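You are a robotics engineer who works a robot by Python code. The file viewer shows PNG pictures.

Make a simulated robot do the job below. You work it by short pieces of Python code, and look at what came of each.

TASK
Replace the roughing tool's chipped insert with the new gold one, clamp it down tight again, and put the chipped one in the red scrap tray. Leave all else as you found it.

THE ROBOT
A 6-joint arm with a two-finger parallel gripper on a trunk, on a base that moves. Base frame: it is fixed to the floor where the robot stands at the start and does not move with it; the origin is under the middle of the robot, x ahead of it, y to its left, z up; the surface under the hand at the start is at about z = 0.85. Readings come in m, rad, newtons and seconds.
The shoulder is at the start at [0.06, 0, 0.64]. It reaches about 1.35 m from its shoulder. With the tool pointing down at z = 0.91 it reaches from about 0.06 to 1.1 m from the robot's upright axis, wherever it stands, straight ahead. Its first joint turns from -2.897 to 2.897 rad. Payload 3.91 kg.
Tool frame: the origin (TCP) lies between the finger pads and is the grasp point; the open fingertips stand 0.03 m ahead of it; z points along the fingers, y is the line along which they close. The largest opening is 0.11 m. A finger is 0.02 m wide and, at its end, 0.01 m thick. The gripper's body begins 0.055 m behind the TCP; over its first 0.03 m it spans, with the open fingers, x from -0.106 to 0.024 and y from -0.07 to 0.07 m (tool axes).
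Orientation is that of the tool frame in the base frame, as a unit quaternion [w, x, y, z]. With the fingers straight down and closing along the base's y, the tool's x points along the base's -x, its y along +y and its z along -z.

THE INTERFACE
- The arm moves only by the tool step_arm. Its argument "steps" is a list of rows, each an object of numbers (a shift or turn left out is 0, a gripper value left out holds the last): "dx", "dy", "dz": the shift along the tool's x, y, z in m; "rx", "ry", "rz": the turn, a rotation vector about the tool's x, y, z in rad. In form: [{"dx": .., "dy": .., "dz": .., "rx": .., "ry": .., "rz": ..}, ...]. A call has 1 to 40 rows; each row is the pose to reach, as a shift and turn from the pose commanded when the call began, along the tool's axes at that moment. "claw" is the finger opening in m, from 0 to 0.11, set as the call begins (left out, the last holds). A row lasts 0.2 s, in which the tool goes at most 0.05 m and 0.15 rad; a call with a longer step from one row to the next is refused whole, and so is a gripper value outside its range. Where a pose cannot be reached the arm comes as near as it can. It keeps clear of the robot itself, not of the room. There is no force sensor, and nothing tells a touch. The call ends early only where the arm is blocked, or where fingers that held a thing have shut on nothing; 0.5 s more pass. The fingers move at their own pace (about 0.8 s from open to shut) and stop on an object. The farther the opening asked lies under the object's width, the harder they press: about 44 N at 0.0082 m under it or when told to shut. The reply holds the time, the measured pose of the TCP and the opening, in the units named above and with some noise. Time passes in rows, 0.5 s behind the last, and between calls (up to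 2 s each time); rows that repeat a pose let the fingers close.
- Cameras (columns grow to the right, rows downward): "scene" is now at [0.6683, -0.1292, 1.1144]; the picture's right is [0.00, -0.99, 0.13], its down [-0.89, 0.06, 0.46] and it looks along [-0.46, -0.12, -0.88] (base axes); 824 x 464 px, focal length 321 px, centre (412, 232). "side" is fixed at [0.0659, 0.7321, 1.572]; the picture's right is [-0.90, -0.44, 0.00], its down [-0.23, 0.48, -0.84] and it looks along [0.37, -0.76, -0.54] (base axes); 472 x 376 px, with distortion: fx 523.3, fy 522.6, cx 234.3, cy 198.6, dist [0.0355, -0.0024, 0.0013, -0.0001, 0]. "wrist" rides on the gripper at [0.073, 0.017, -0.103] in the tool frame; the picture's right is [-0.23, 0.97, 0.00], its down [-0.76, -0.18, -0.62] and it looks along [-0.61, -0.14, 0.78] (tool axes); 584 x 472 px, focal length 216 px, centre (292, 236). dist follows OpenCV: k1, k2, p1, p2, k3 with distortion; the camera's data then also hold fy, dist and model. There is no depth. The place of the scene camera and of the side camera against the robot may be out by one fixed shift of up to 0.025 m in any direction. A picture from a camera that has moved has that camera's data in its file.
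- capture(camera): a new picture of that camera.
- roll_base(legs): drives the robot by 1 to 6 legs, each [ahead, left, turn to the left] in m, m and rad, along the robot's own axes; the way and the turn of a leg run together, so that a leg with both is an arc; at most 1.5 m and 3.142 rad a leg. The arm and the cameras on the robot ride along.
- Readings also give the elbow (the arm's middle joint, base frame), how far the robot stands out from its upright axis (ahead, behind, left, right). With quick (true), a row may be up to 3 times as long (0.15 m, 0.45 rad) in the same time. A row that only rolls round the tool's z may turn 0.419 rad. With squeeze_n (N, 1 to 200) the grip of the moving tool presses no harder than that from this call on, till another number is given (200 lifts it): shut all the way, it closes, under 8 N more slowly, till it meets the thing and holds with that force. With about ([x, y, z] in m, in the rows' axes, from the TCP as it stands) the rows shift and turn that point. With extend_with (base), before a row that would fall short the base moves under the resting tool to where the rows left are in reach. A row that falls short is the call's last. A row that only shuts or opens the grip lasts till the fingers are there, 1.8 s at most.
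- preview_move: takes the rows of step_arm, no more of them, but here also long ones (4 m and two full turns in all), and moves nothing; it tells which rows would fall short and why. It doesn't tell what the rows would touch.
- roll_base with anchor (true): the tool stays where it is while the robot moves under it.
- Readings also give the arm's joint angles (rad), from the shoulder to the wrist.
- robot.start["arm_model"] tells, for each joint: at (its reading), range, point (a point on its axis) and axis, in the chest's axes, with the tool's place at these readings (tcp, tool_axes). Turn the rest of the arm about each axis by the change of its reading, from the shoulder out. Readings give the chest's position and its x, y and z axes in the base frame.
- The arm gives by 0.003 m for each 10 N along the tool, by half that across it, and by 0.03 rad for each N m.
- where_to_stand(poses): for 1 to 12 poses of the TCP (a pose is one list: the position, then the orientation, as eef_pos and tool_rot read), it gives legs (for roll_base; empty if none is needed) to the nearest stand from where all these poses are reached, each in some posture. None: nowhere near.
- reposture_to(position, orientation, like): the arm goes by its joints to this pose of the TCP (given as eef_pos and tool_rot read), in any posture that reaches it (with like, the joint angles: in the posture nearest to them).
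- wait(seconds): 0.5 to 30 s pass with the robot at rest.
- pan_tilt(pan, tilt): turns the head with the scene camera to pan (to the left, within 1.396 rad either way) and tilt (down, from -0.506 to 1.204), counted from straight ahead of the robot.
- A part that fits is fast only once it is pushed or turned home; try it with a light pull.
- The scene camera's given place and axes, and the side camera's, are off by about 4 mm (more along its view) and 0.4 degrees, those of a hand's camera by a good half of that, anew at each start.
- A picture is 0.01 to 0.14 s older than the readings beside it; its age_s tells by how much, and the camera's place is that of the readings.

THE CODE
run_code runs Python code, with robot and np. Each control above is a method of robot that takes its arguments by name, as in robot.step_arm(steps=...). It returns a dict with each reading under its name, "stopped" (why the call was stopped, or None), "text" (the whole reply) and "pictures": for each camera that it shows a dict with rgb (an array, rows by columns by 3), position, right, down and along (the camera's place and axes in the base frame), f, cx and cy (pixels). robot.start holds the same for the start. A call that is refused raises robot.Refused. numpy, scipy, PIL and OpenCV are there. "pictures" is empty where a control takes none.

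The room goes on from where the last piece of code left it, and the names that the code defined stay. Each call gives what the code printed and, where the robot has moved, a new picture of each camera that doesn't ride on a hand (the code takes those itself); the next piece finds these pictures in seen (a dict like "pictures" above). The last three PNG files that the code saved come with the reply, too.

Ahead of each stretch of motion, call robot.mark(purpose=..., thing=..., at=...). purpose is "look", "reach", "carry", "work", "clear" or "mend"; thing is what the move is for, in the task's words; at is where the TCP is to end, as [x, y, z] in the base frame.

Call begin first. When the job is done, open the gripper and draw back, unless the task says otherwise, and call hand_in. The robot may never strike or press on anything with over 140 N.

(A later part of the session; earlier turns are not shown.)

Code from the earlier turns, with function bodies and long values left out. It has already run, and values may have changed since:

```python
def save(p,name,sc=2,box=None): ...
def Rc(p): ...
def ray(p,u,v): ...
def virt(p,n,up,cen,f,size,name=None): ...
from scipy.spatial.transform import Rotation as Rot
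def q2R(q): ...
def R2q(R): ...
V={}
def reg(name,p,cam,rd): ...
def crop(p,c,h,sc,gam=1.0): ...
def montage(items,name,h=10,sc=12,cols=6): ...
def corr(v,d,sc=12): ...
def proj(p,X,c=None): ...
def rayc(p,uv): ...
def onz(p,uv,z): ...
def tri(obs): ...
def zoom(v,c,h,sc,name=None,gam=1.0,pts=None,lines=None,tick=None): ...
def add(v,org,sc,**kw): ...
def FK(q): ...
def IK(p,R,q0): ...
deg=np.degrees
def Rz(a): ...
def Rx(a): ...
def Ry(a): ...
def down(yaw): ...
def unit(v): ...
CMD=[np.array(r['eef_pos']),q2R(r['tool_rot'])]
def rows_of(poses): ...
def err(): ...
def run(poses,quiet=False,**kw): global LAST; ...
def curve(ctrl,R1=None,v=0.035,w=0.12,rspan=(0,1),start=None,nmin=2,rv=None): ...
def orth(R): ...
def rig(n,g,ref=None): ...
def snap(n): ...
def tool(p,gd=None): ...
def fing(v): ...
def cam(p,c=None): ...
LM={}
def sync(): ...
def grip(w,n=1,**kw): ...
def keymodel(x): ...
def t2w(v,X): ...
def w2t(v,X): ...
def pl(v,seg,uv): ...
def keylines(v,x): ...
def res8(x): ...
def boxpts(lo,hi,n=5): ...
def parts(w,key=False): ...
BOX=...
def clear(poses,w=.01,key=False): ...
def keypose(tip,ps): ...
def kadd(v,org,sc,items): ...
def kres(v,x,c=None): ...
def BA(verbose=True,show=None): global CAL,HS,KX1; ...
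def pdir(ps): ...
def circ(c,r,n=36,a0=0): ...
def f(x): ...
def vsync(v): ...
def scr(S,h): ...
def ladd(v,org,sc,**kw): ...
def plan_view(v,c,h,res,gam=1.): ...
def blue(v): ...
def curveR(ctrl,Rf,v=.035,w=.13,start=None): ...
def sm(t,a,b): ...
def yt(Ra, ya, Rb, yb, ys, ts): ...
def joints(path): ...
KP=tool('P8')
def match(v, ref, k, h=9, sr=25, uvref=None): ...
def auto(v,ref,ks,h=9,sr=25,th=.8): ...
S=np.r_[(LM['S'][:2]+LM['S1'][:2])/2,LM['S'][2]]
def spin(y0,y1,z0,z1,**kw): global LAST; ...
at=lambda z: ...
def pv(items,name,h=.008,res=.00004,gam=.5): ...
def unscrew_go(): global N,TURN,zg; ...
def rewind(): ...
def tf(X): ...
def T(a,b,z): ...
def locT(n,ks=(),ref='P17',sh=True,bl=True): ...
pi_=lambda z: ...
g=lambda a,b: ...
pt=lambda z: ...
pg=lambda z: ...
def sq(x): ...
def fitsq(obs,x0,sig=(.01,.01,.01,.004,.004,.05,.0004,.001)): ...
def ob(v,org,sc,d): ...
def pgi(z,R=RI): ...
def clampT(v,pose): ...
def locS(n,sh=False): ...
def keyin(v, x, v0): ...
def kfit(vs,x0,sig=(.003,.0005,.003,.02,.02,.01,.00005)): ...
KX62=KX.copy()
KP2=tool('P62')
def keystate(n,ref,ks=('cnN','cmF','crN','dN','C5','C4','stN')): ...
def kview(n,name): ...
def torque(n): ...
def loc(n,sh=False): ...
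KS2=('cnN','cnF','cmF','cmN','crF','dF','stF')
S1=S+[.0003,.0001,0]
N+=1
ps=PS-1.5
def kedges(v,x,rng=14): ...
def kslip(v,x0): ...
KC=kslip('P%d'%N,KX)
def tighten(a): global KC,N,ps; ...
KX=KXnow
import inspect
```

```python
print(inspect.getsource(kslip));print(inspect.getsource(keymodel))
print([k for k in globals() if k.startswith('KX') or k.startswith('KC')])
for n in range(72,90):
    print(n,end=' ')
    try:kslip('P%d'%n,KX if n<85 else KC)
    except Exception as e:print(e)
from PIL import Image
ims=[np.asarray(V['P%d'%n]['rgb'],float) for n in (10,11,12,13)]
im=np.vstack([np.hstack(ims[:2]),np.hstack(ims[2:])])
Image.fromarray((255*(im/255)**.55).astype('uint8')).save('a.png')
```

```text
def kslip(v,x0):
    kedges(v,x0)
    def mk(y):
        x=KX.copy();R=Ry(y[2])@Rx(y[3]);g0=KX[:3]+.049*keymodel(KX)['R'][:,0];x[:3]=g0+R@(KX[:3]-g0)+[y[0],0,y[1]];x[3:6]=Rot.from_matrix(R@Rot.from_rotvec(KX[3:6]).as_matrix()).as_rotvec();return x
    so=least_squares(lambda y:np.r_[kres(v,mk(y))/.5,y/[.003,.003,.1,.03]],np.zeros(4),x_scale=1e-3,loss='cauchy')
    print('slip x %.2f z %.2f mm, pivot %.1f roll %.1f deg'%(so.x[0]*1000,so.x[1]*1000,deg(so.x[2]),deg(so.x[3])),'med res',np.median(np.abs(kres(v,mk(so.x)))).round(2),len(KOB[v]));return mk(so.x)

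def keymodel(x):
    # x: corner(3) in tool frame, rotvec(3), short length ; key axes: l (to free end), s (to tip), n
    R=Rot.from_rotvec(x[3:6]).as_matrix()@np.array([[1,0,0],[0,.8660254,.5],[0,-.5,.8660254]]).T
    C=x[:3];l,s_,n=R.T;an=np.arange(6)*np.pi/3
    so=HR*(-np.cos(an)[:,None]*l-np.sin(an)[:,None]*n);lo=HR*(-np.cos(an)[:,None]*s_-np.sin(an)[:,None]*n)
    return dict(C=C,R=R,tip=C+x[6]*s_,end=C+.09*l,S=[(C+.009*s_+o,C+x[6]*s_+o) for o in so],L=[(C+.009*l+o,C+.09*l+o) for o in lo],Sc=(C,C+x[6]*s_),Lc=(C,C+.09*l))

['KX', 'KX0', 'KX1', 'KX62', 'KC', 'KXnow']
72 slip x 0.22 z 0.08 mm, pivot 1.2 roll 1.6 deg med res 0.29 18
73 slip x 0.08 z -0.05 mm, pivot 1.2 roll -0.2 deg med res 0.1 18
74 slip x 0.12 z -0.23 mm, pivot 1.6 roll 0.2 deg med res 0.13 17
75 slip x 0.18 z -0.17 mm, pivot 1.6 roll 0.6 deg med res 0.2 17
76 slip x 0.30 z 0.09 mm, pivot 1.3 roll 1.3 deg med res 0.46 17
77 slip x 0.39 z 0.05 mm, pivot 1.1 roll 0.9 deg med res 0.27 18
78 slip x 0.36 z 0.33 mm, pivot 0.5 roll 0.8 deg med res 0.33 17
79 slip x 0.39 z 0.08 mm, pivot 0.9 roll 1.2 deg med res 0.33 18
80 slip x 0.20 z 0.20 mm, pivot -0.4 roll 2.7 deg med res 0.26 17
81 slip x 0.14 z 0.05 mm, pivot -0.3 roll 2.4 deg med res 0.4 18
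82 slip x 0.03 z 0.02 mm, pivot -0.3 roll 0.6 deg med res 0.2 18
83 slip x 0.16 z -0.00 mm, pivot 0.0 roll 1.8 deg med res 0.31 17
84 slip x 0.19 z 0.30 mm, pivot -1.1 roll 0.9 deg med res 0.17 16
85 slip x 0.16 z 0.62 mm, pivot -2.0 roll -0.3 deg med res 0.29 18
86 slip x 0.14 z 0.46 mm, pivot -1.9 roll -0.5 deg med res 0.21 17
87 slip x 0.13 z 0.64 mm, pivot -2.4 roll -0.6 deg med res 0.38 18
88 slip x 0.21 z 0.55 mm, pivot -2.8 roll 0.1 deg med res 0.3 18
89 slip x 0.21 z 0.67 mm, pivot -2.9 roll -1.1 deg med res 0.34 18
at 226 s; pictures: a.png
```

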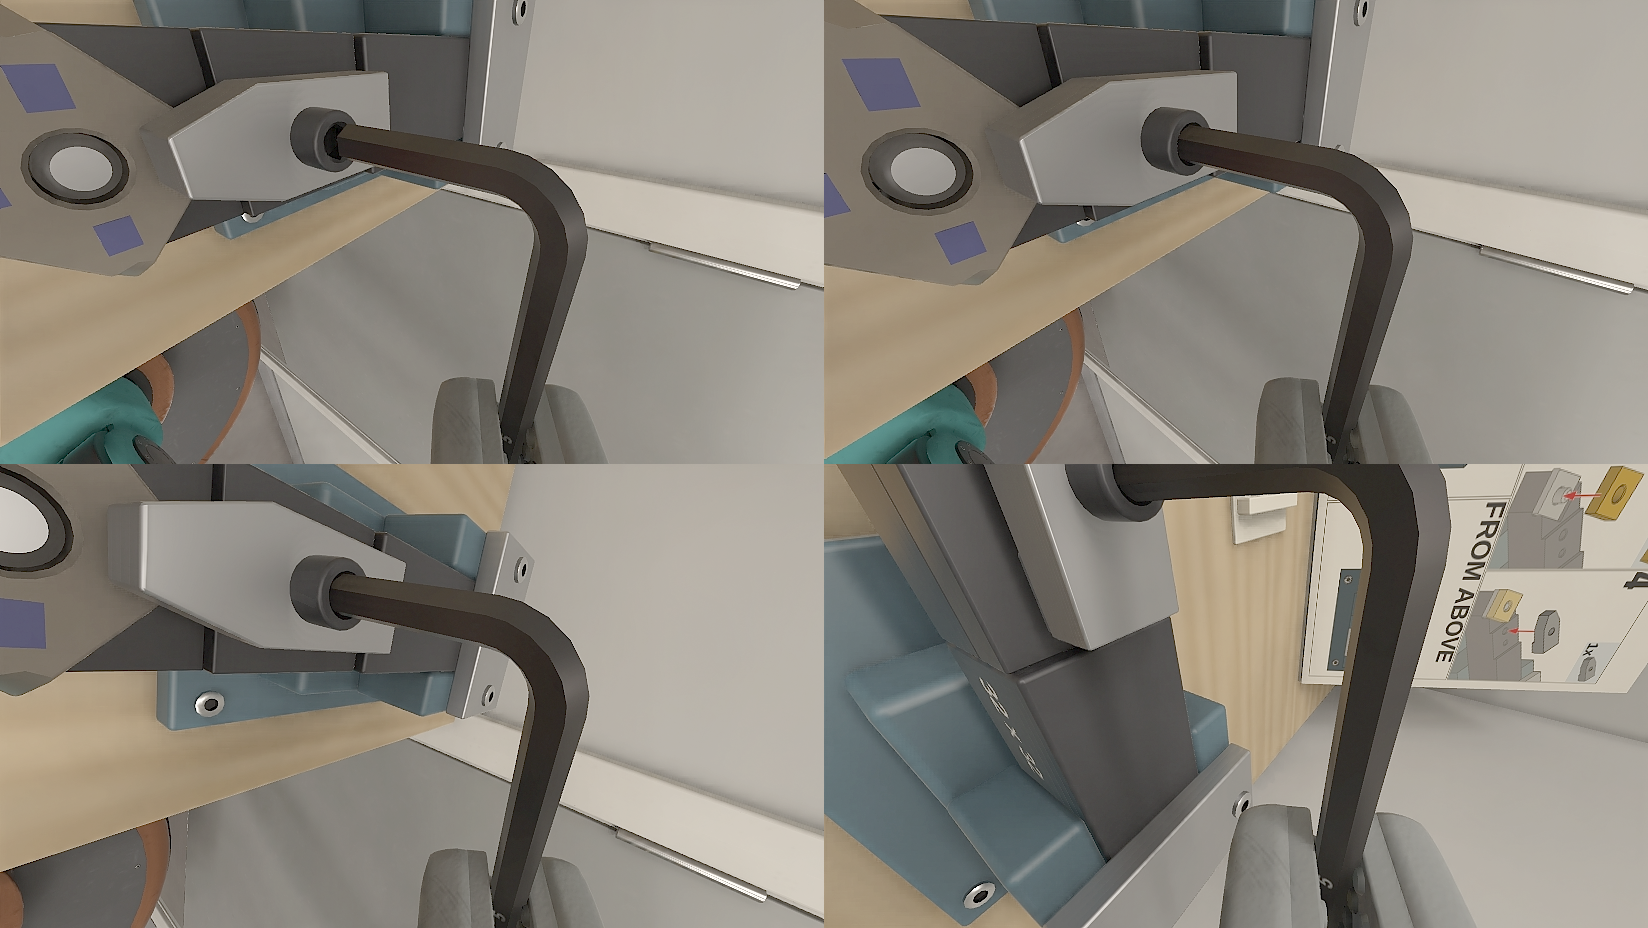

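```python
robot.mark(purpose='work',thing='clamp screw',at=[round(float(x),4) for x in keypose(S1+[0,-.0002,-.0042],ps-7)[0]])
d,t=tighten(7)
print(KC, deg(KC[4]-KX[4]))
kview(N,'k.png')
```

```text
-- 90 77.5 0.004
weak P90 cnN 0.54
weak P90 cnF 0.73
weak P90 cmN 0.64
weak P90 stF 0.37
loc [ 2.42 -1.57 -0.73  0.03  0.18  0.16] true-cmd [-1.13 -3.27  0.11]
tip-S [-0.91 -2.78 -4.56] | TCP lag: along 0.44 ccw 3.43 up 0.11 psi 78.2
slip x 0.17 z 0.74 mm, pivot -3.4 roll -1.4 deg med res 0.51 18
F [ -5.5 -13.7   5.7] yaw lag 13 torque 1.18
[-0.0486 -0.0002  0.0199 -0.0137 -0.0847 -0.0018  0.0328] -3.3906600051323093
k.png origin (170, 50) scale 3
at 227 s; pictures: scene, side, k.png
```

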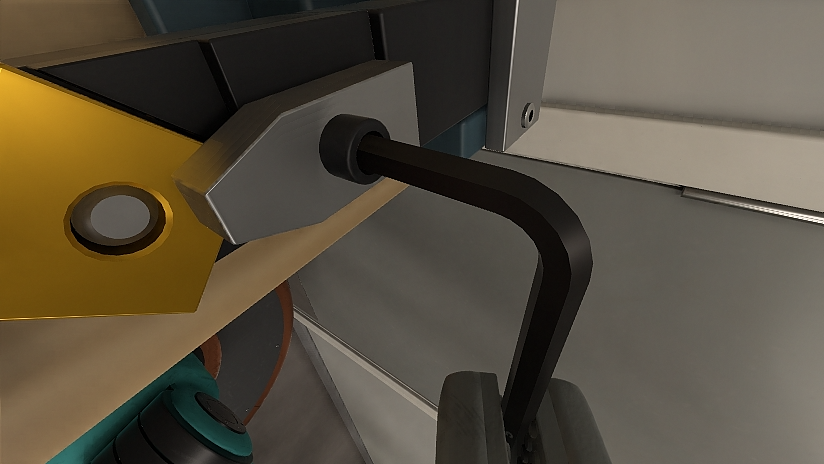

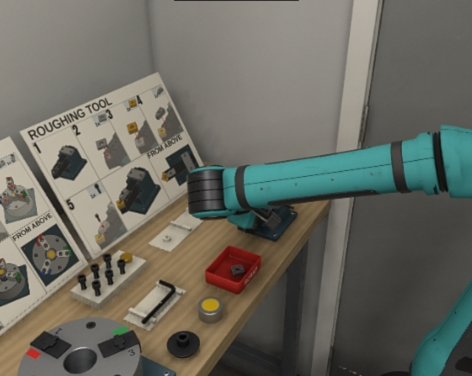

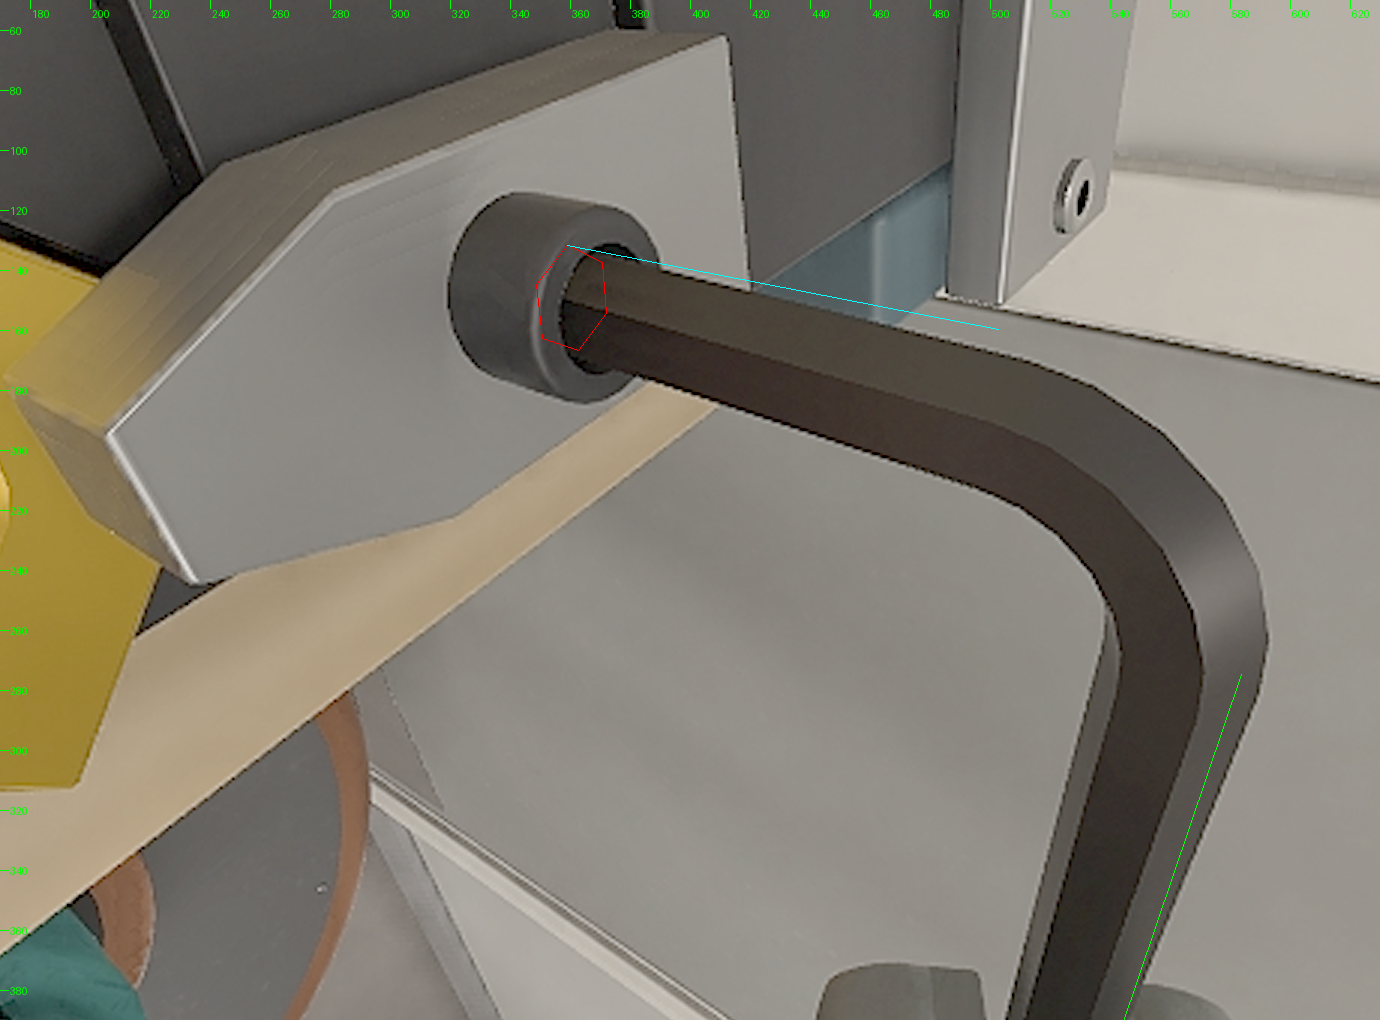

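```python
import cv2
def headc(n):
    v='P%d'%n
    return proj(v,np.array([S+[.0005,0,0]]))[0] if 'proj' in globals() else None
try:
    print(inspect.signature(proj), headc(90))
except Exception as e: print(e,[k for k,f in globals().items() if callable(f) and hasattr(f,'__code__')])
```

```text
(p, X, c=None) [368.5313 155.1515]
at 227 s; pictures: none, as the robot has not moved
```

```python
tiles=[]
for n in (81,82,83,85,86,87,88,89,90):
    c=headc(n)+[-6,0];a=np.asarray(V['P%d'%n]['rgb'],np.float32)
    sc=6;h=42
    M=np.array([[sc,0,-(c[0]-h)*sc],[0,sc,-(c[1]-h)*sc]],np.float32)
    t=cv2.warpAffine(a,M,(2*h*sc,2*h*sc),flags=cv2.INTER_CUBIC)
    t=(255*np.clip(t/55,0,1)**.7).astype('uint8').copy();cv2.putText(t,str(n),(5,25),0,.8,(255,0,0),2);tiles.append(t)
Image.fromarray(np.vstack([np.hstack(tiles[i:i+3]) for i in(0,3,6)])).save('a.png')
```

```text
at 227 s; pictures: a.png
```

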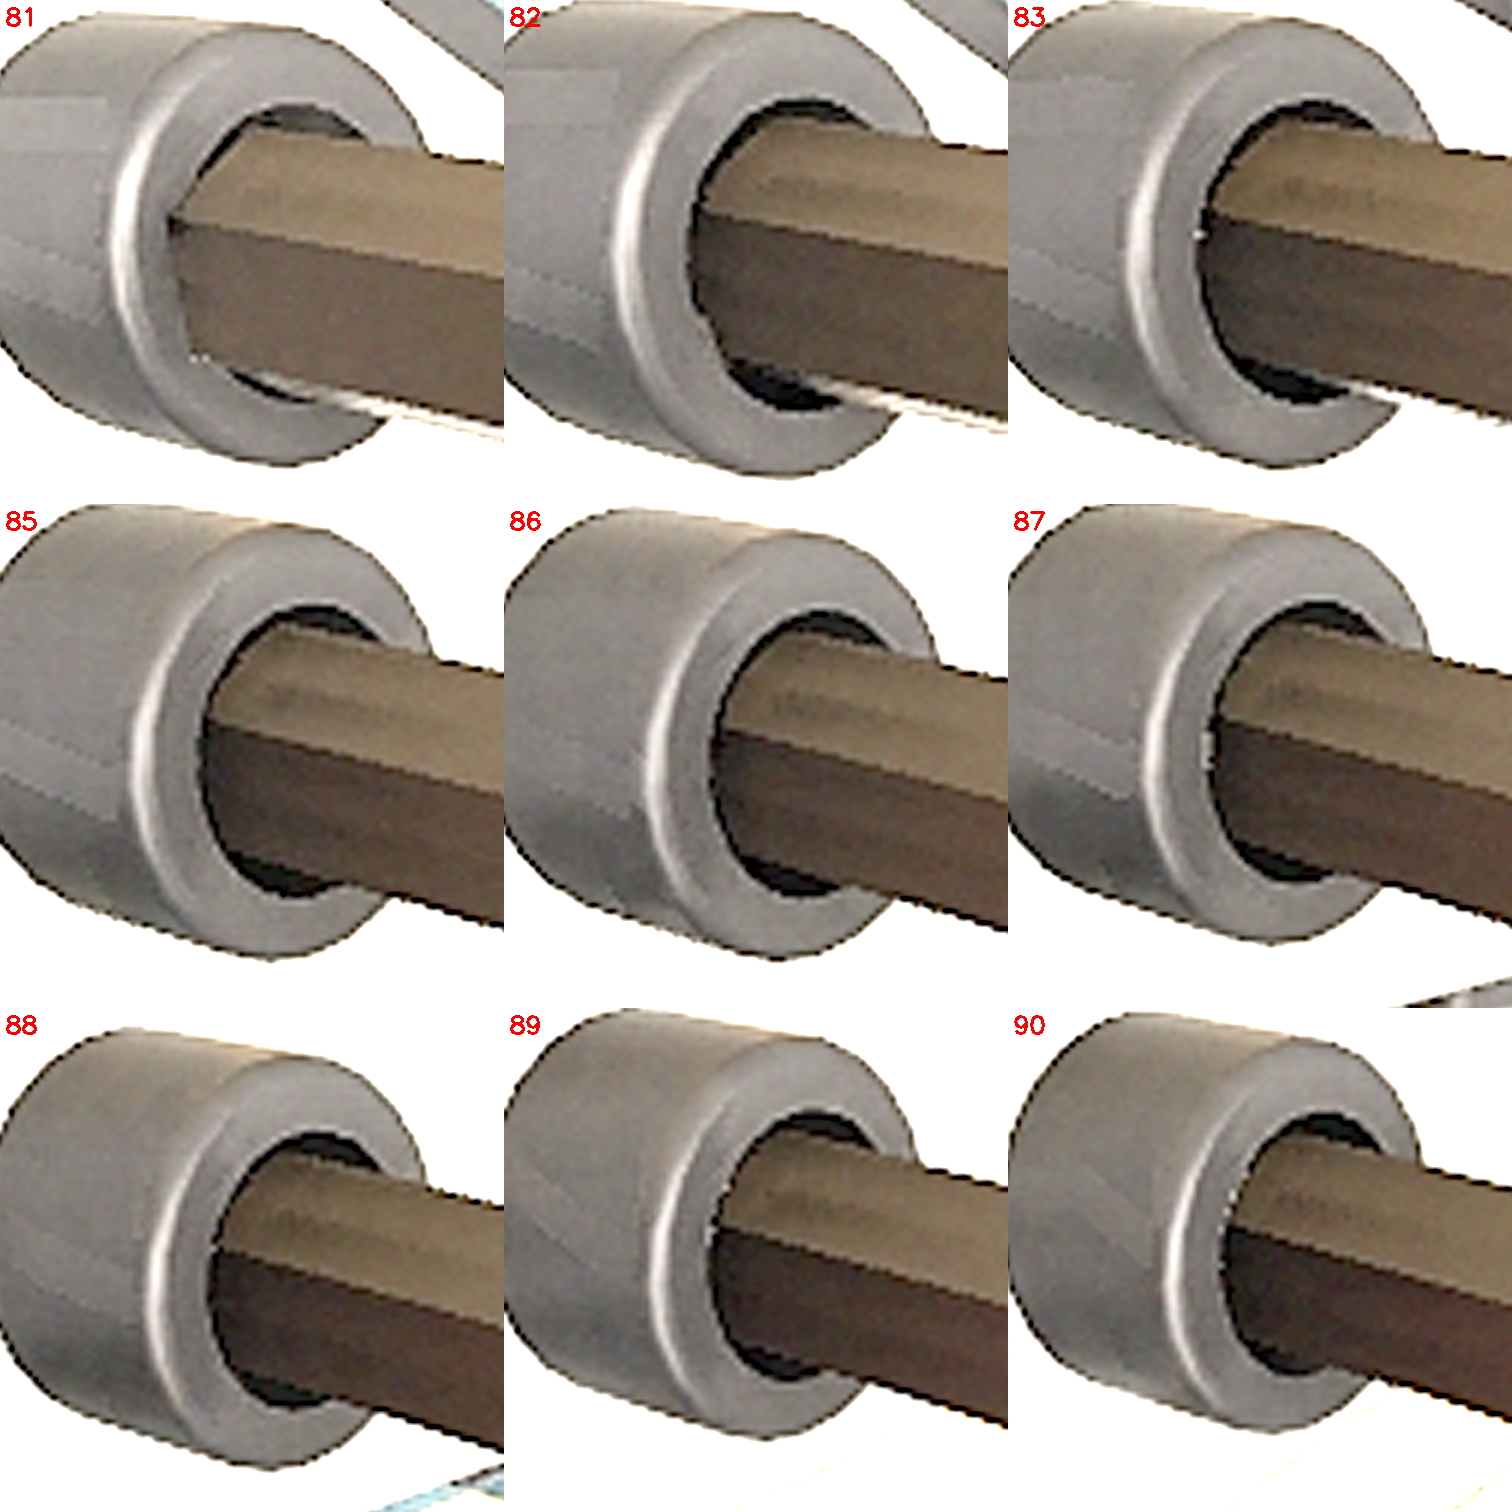

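```python
robot.mark(purpose='work',thing='clamp screw',at=[round(float(x),4) for x in keypose(S1+[0,-.0002,-.0042],ps-7)[0]])
d,t=tighten(7)
print(KC, deg(KC[4]-KX[4]))
kview(N,'k.png')
```

```text
-- 91 70.5 0.004
weak P91 cnN 0.55
weak P91 cnF 0.59
loc [ 1.93 -1.58 -0.34  0.08  0.18  0.14] true-cmd [-1.7  -4.17 -0.1 ]
tip-S [-1.32 -3.42 -4.88] | TCP lag: along 0.3 ccw 4.49 up -0.1 psi 71.6
slip x 0.22 z 1.09 mm, pivot -4.3 roll -1.8 deg med res 0.48 17
F [ -7.4 -17.2   6. ] yaw lag 19 torque 1.57
[-0.0484 -0.0002  0.0194 -0.0219 -0.1014 -0.0021  0.0328] -4.350238584851357
k.png origin (170, 50) scale 3
at 228 s; pictures: scene, side, k.png
```

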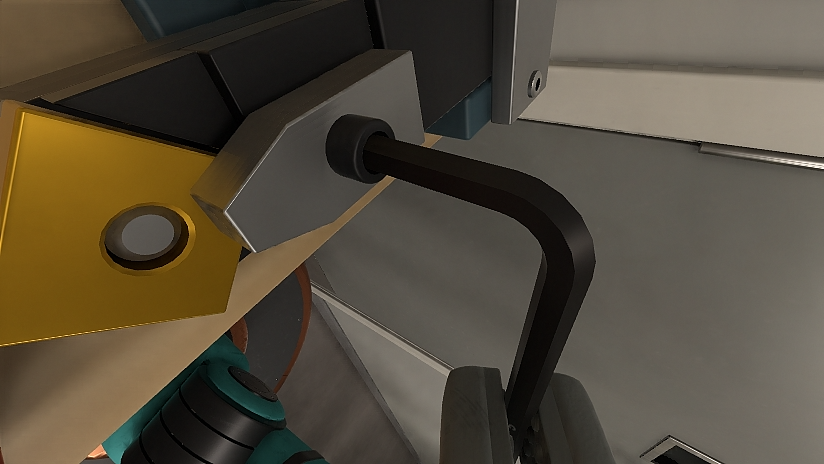

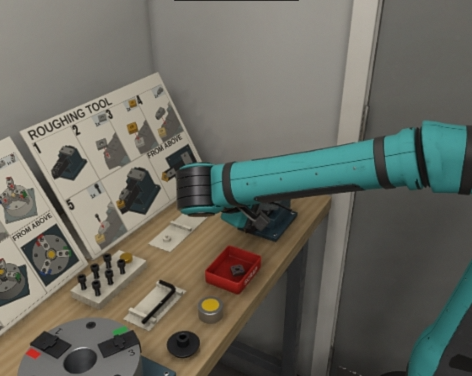

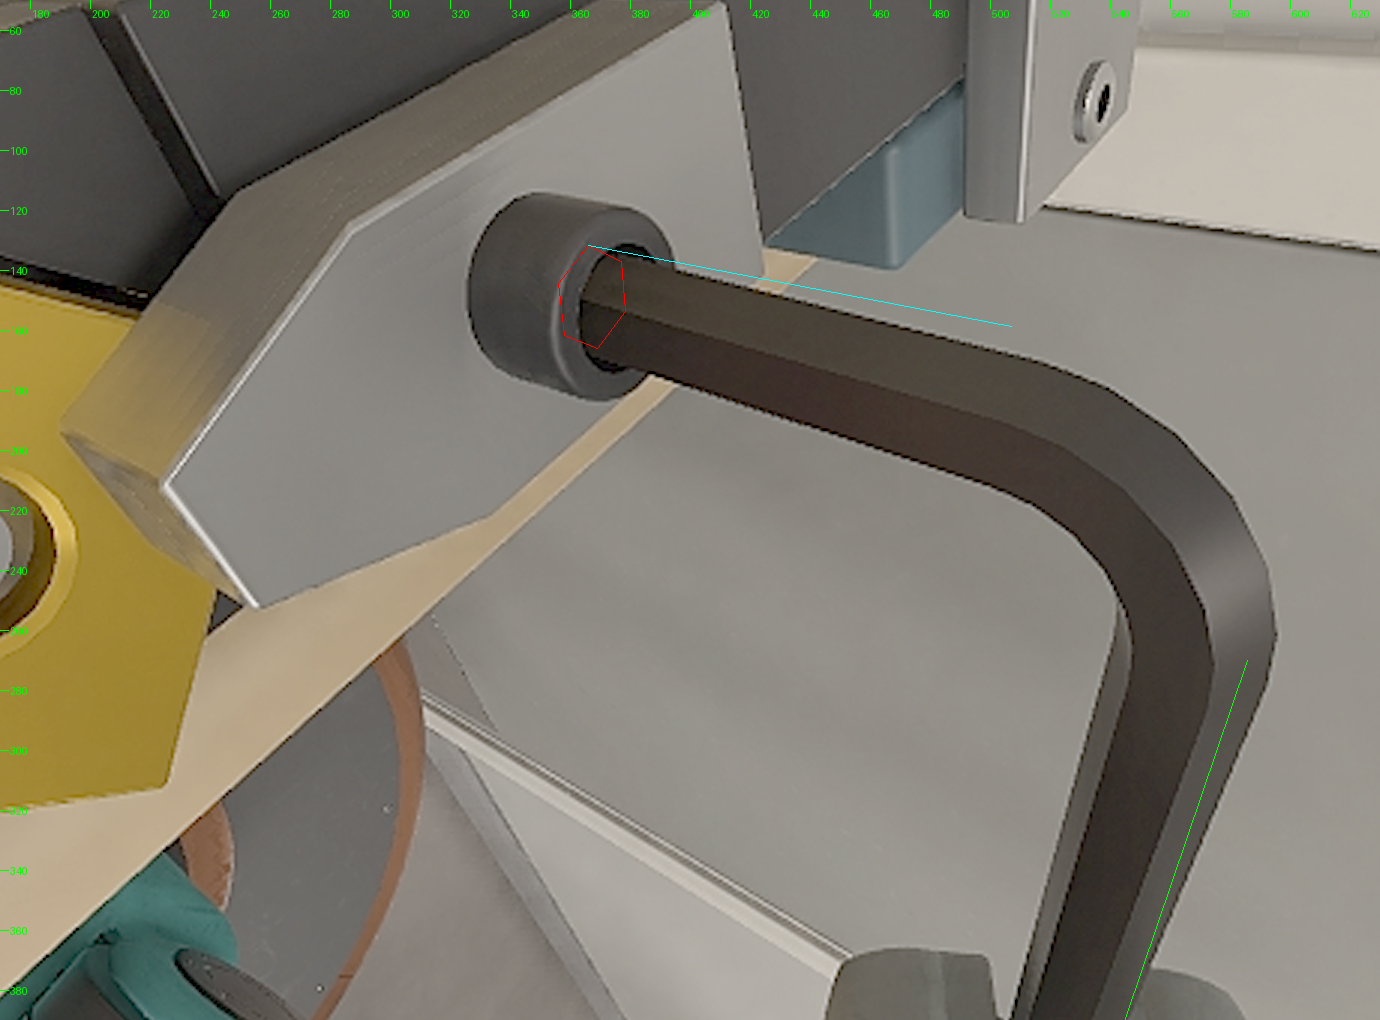

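```python
KXold=KX.copy();KX=KC.copy();KX[3]=0.0
m=keymodel(KX);tp,tR=tool('P91');l=tR@m['R'][:,0];pk=deg(np.arctan2(-l[0],l[1]));print('key yaw',pk,'tip-S',((tp+tR@m['tip']-S)*1000).round(2),'short',(tR@m['R'][:,1]).round(3))
ps=float(round(pk+3,1))
g=keypose(S1+[0,0,-.0036],ps);print(g[0]-CMD[0],deg(Rot.from_matrix(g[1]@CMD[1].T).as_rotvec()))
robot.mark(purpose='work',thing='hex key out of the clamp screw',at=[round(float(x),4) for x in g[0]])
run(curve([g[0]],g[1],.004,.04))
N=92;snap(N);keystate(N,'P9',KS2);KC=kslip('P92',KX);torque(N);kview(N,'k.png')
```

```text
key yaw 75.37156093562176 tip-S [ 0.33 -1.2  -3.5 ] short [ 0.026  0.001 -1.   ]
[-0.0022 -0.0049  0.0008] [0.0236 2.2565 4.1338]
t 228.6 n 4 pos [0.4137, -0.1196, 0.9803] w 0.004 err mm [-1.6  0.1  1.6] mrad [ 4.  2. -0.] q [-0.12, -0.281, 0.0, 2.194, -0.922, 1.752, 0.463] stopped None
weak P92 cnN 0.56
loc [ 1.58 -1.34 -1.88 -0.17  0.22 -0.23] true-cmd [-0.04 -1.28 -0.25]
tip-S [ 0.14 -0.98 -4.1 ] | TCP lag: along -0.22 ccw 1.26 up -0.25 psi 78.4
slip x -0.47 z -0.24 mm, pivot -0.8 roll -0.2 deg med res 0.16 18
F [ 0.8 -5.3  0.3] yaw lag 0 torque 0.19
k.png origin (170, 50) scale 3
at 229 s; pictures: scene, side, k.png
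```

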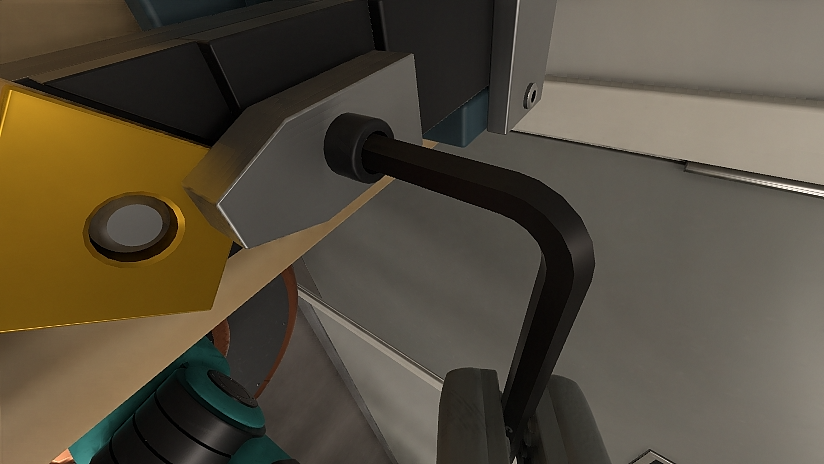

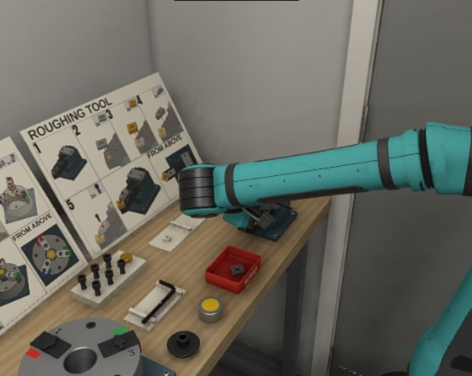

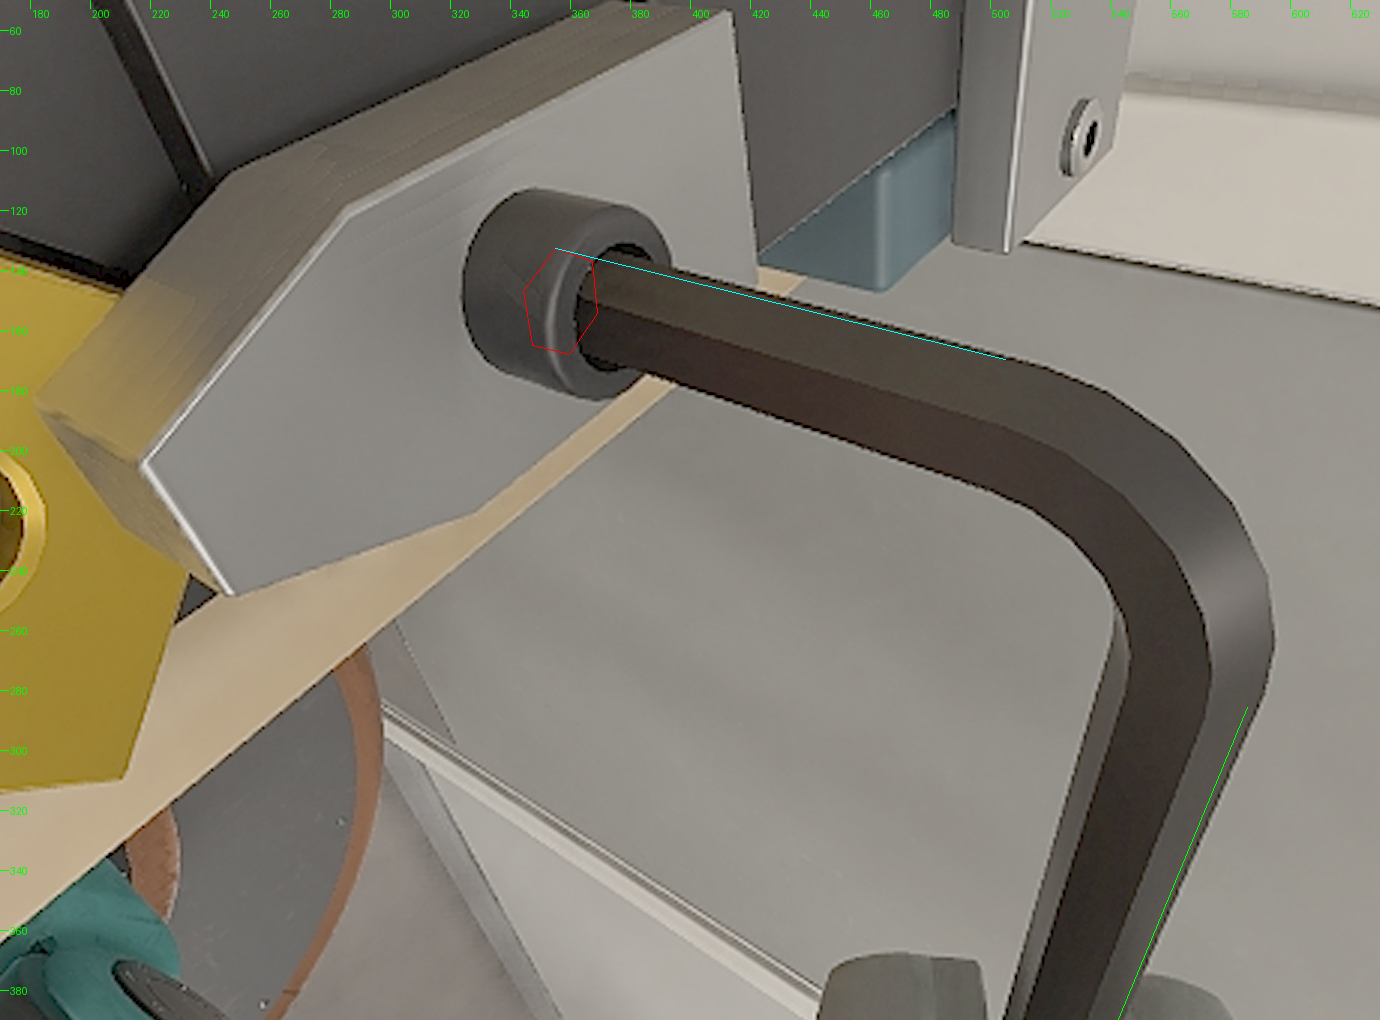

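```python
path=[keypose(S1+[0,-.0003,z],ps) for z in(-.001,.003,.008,.014)]
robot.mark(purpose='carry',thing='hex key',at=[round(float(x),4) for x in path[-1][0]])
run(path)
N=93;snap(N);keystate(N,'P9',KS2);KC=kslip('P93',KX);print(KC);kview(N,'k.png')
ims=[np.asarray(V[v]['rgb'],float) for v in ('P9','P93')]
Image.fromarray((255*(np.vstack(ims)/255)**.55).astype('uint8')).resize((1236,1392),Image.LANCZOS).save('a.png')
ims=[np.asarray(V[v]['rgb'],float) for v in ('W9','W93')]
Image.fromarray((255*(np.hstack(ims)/255)**.7).astype('uint8')).resize((1752,708),Image.LANCZOS).save('b.png')
print(KP,KP2)
```

```text
t 229.9 n 4 pos [0.4133, -0.1209, 0.9976] w 0.004 err mm [-2.  -0.9  1.3] mrad [4. 1. 5.] q [-0.117, -0.291, 0.0, 2.168, -0.93, 1.768, 0.433] stopped None
loc [ 2.16 -1.16 -2.01 -0.19  0.17 -0.6 ] true-cmd [ 0.14 -2.1  -0.68]
tip-S [ 0.45 -1.94 13.09] | TCP lag: along -0.55 ccw 2.03 up -0.68 psi 78.6
slip x -0.43 z -0.16 mm, pivot -0.8 roll -0.3 deg med res 0.16 18
[-0.0488 -0.0002  0.0186 -0.0048 -0.1146 -0.0019  0.0328]
k.png origin (170, 50) scale 3
(array([ 0.6072, -0.1351,  0.8891]), array([[ 0.0734,  0.9742,  0.2132],
       [ 0.9973, -0.0714, -0.0174],
       [-0.0018,  0.2139, -0.9769]])) (array([ 0.6069, -0.136 ,  0.8886]), array([[ 0.0762,  0.9743,  0.2118],
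       [ 0.9971, -0.0736, -0.02  ],
       [-0.0039,  0.2127, -0.9771]]))
at 230 s; pictures: scene, side, k.png, a.png, b.png
```

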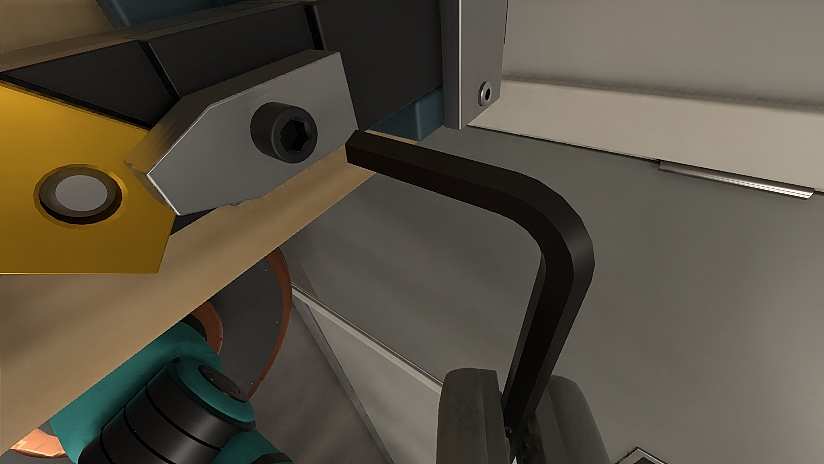

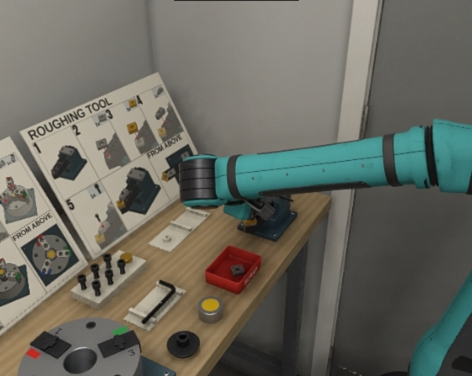

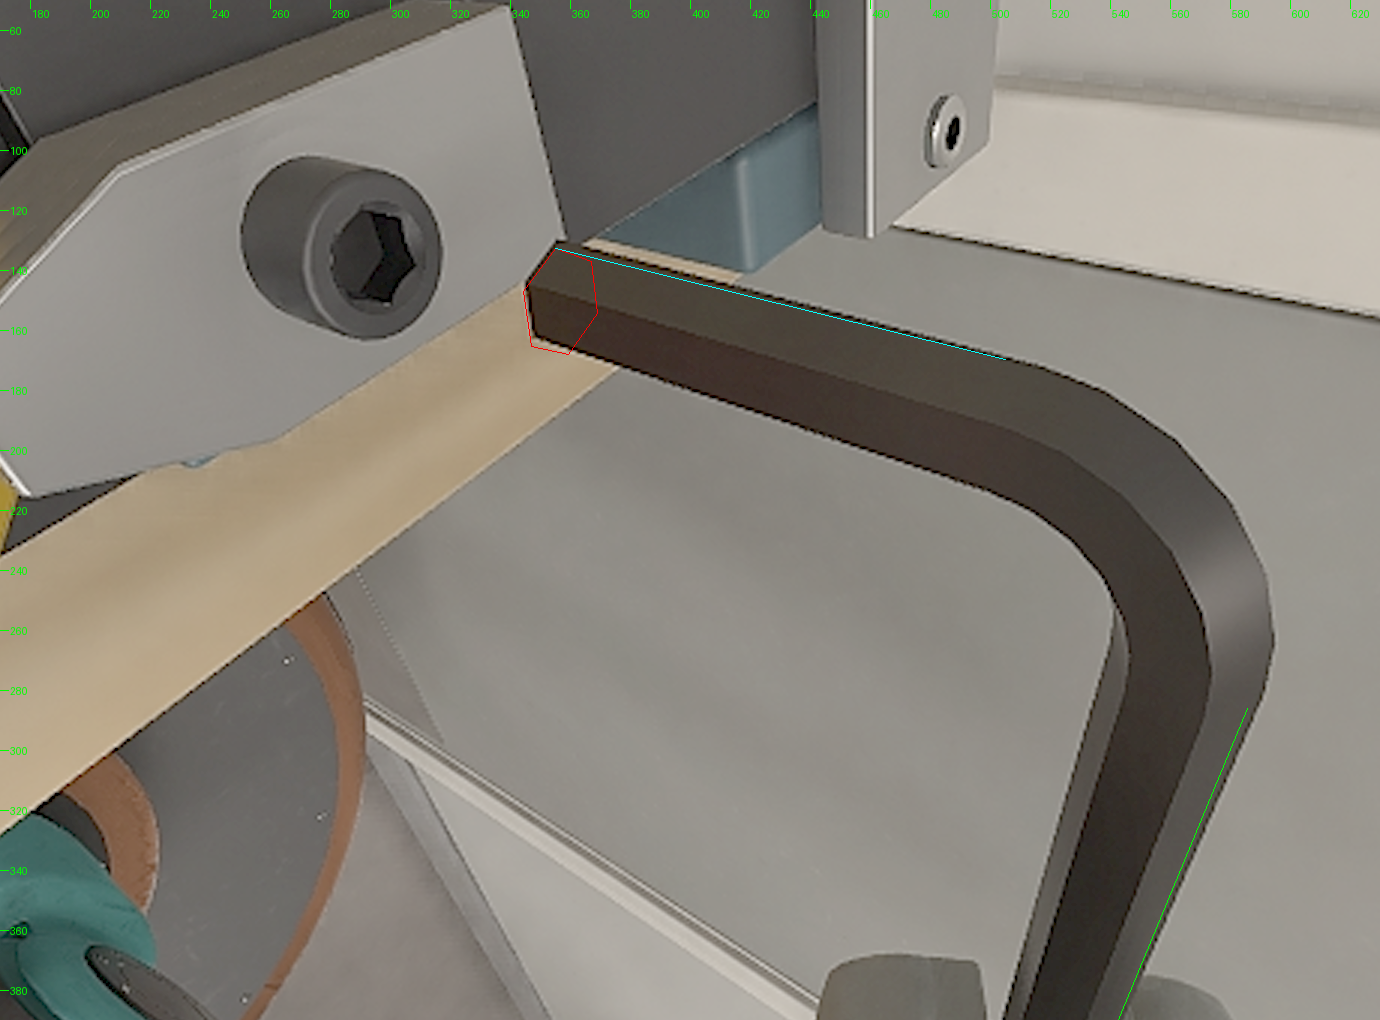

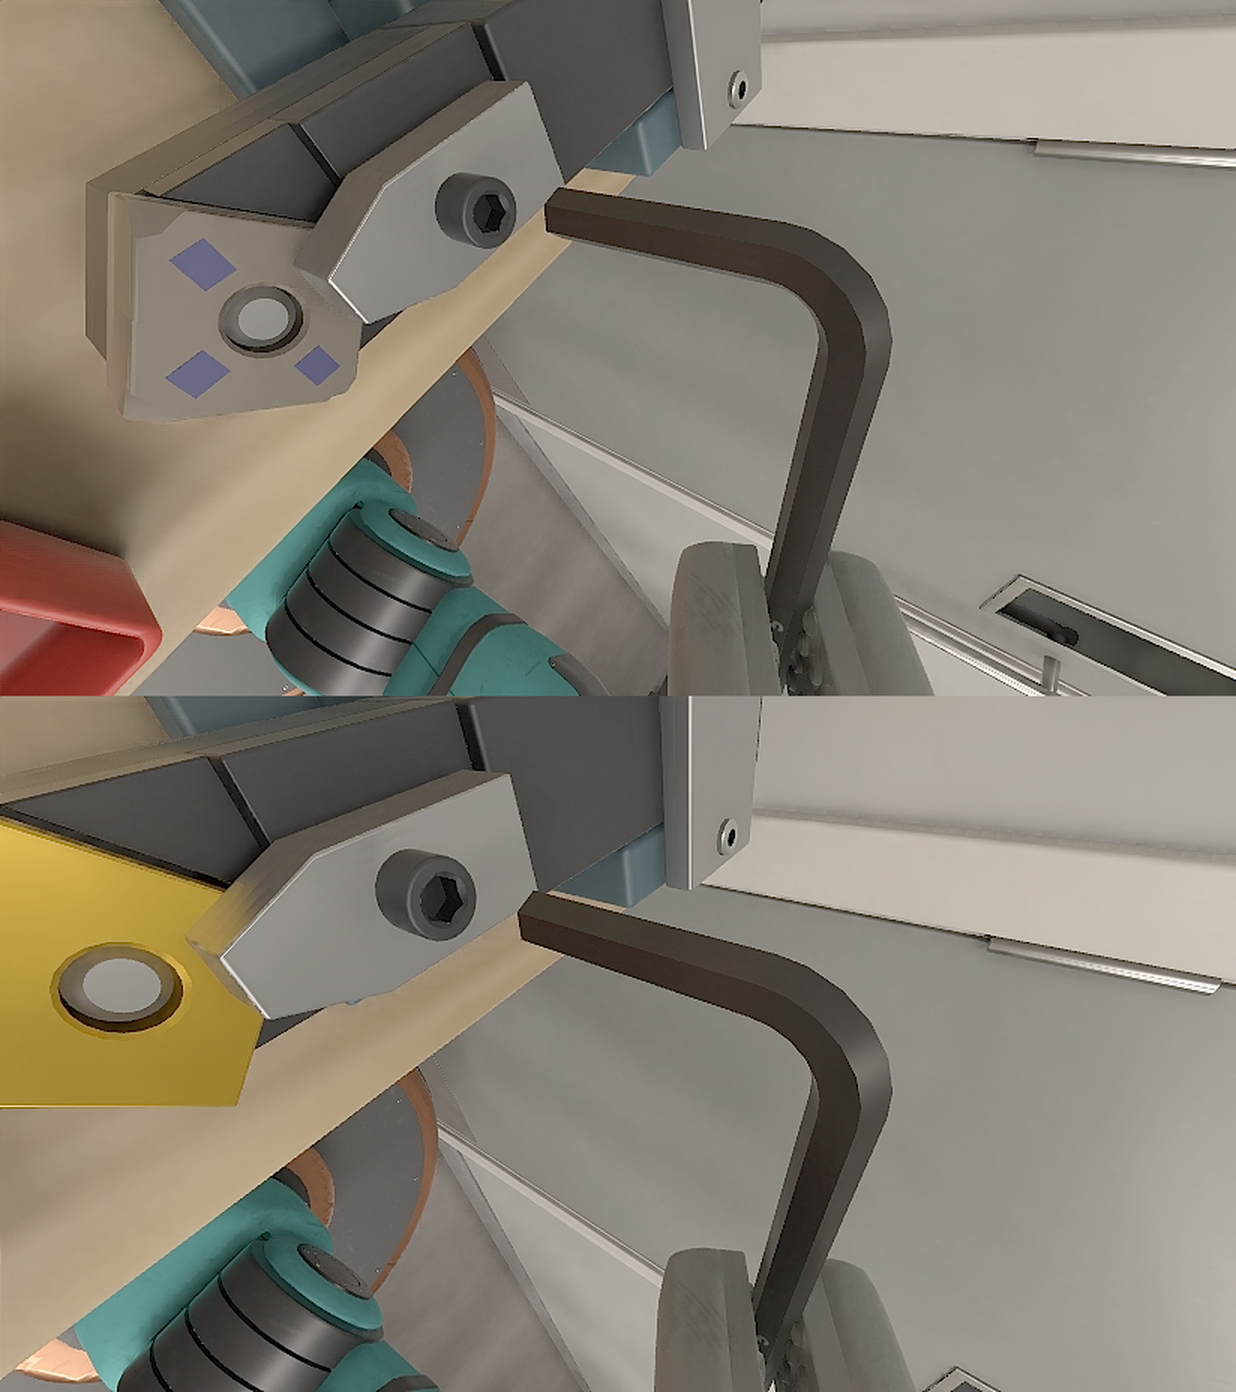

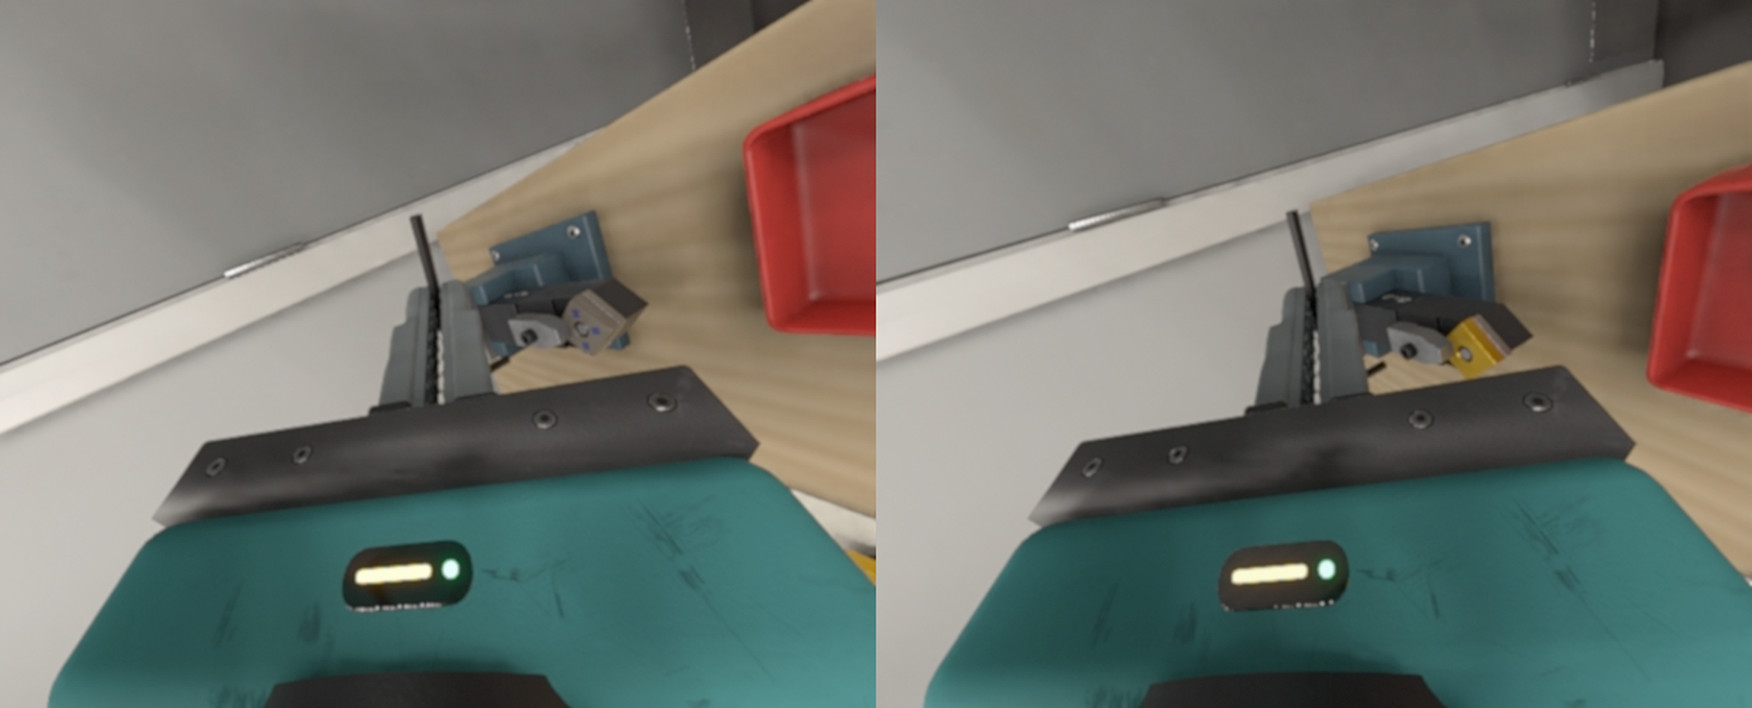

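```python
KX=KC.copy()
m0=keymodel(KX62);m1=keymodel(KX)
Rn=KP2[1]@m0['R']@m1['R'].T;pn=KP2[0]+KP2[1]@m0['C']-Rn@m1['C'];KP3=(pn,Rn);print(KP3)
print({k:(np.round(a,4),np.round(b,4)) for k,(a,b) in BOX.items()})
print({k:np.round(v,4) for k,v in LM.items() if k[0] in 'rFN'})
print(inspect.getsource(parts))
for nm,P in(('KP',KP),('KP2',KP2),('KP3',KP3)):
    for w in(.005,.016):
        print(nm,w,{k:(P[0]+X@P[1].T)[:,2].min().round(4) for k,X in parts(w,True).items()})
for k in('C','tip','end'):print(k,pn+Rn@m1[k])
pa=pn+[0,0,.007]
path=curveR([CMD[0]+[0,0,.045],pa+[-.02,0,.13],pa+[0,0,.04],pa],yt(CMD[1],ps-94,Rn,-94,(.05,.85),(.0,.7)))
print(len(path),clear(path[:-3],.005,True));print(clear(path[-3:],.005,True));print(clear([KP2],.016,True));print(clear([KP3],.016,True))
print(np.round(joints(path),2))
ims=[np.asarray(V[v]['rgb'],float) for v in ('P8','P15')]
Image.fromarray((255*(np.vstack(ims)/255)**.8).astype('uint8')).resize((1236,1392),Image.LANCZOS).save('a.png')
```

```text
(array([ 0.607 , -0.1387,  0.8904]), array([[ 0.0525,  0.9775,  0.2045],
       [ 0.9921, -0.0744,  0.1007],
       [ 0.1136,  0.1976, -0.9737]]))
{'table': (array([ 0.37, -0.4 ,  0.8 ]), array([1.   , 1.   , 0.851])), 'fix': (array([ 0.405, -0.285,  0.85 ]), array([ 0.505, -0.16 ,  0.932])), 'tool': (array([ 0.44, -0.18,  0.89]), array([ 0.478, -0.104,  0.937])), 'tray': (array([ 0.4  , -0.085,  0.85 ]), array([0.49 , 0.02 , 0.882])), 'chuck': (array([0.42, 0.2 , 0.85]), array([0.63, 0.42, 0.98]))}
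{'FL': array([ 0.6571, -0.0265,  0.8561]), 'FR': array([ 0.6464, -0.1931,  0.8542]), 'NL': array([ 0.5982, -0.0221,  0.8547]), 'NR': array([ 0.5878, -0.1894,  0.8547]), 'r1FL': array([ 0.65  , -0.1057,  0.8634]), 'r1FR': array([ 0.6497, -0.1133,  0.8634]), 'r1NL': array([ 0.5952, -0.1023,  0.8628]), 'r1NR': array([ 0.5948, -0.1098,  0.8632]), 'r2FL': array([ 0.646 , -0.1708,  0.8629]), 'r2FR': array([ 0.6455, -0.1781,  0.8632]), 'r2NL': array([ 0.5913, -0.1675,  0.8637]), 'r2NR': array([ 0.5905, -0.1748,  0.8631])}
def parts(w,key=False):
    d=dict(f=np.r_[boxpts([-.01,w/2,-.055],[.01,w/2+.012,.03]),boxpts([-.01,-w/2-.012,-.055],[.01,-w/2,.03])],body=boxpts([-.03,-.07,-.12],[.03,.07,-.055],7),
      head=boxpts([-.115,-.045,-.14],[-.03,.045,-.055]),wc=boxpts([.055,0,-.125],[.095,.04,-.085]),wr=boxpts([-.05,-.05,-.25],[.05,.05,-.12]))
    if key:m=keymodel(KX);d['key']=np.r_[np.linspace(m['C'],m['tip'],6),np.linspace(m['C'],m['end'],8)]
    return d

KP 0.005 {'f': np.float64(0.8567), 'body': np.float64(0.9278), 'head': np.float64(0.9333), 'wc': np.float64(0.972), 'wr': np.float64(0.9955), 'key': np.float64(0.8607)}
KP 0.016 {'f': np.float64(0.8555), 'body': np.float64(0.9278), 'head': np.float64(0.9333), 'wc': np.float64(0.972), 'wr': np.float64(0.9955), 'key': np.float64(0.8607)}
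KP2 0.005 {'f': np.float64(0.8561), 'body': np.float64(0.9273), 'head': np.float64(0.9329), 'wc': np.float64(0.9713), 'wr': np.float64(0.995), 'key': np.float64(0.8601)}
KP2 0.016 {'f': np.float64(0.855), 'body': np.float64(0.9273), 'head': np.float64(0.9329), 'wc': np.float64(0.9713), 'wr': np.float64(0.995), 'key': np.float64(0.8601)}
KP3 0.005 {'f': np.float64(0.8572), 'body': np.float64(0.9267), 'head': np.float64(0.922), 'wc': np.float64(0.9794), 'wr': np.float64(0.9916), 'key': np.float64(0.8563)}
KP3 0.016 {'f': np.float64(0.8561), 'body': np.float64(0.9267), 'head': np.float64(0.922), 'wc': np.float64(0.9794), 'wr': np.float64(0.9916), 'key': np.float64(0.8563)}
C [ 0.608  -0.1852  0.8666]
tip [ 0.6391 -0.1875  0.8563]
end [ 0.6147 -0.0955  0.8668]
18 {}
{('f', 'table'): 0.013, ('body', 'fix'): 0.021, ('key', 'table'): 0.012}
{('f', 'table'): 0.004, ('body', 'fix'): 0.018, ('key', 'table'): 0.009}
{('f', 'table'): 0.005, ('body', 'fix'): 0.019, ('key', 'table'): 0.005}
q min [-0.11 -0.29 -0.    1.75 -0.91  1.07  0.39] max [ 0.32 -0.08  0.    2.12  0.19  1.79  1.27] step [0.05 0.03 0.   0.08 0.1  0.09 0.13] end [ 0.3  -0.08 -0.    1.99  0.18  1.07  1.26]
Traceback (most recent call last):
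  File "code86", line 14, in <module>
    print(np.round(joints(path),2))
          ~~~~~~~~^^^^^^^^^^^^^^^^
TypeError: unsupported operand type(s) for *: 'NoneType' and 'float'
at 230 s; pictures: none, as the robot has not moved
```

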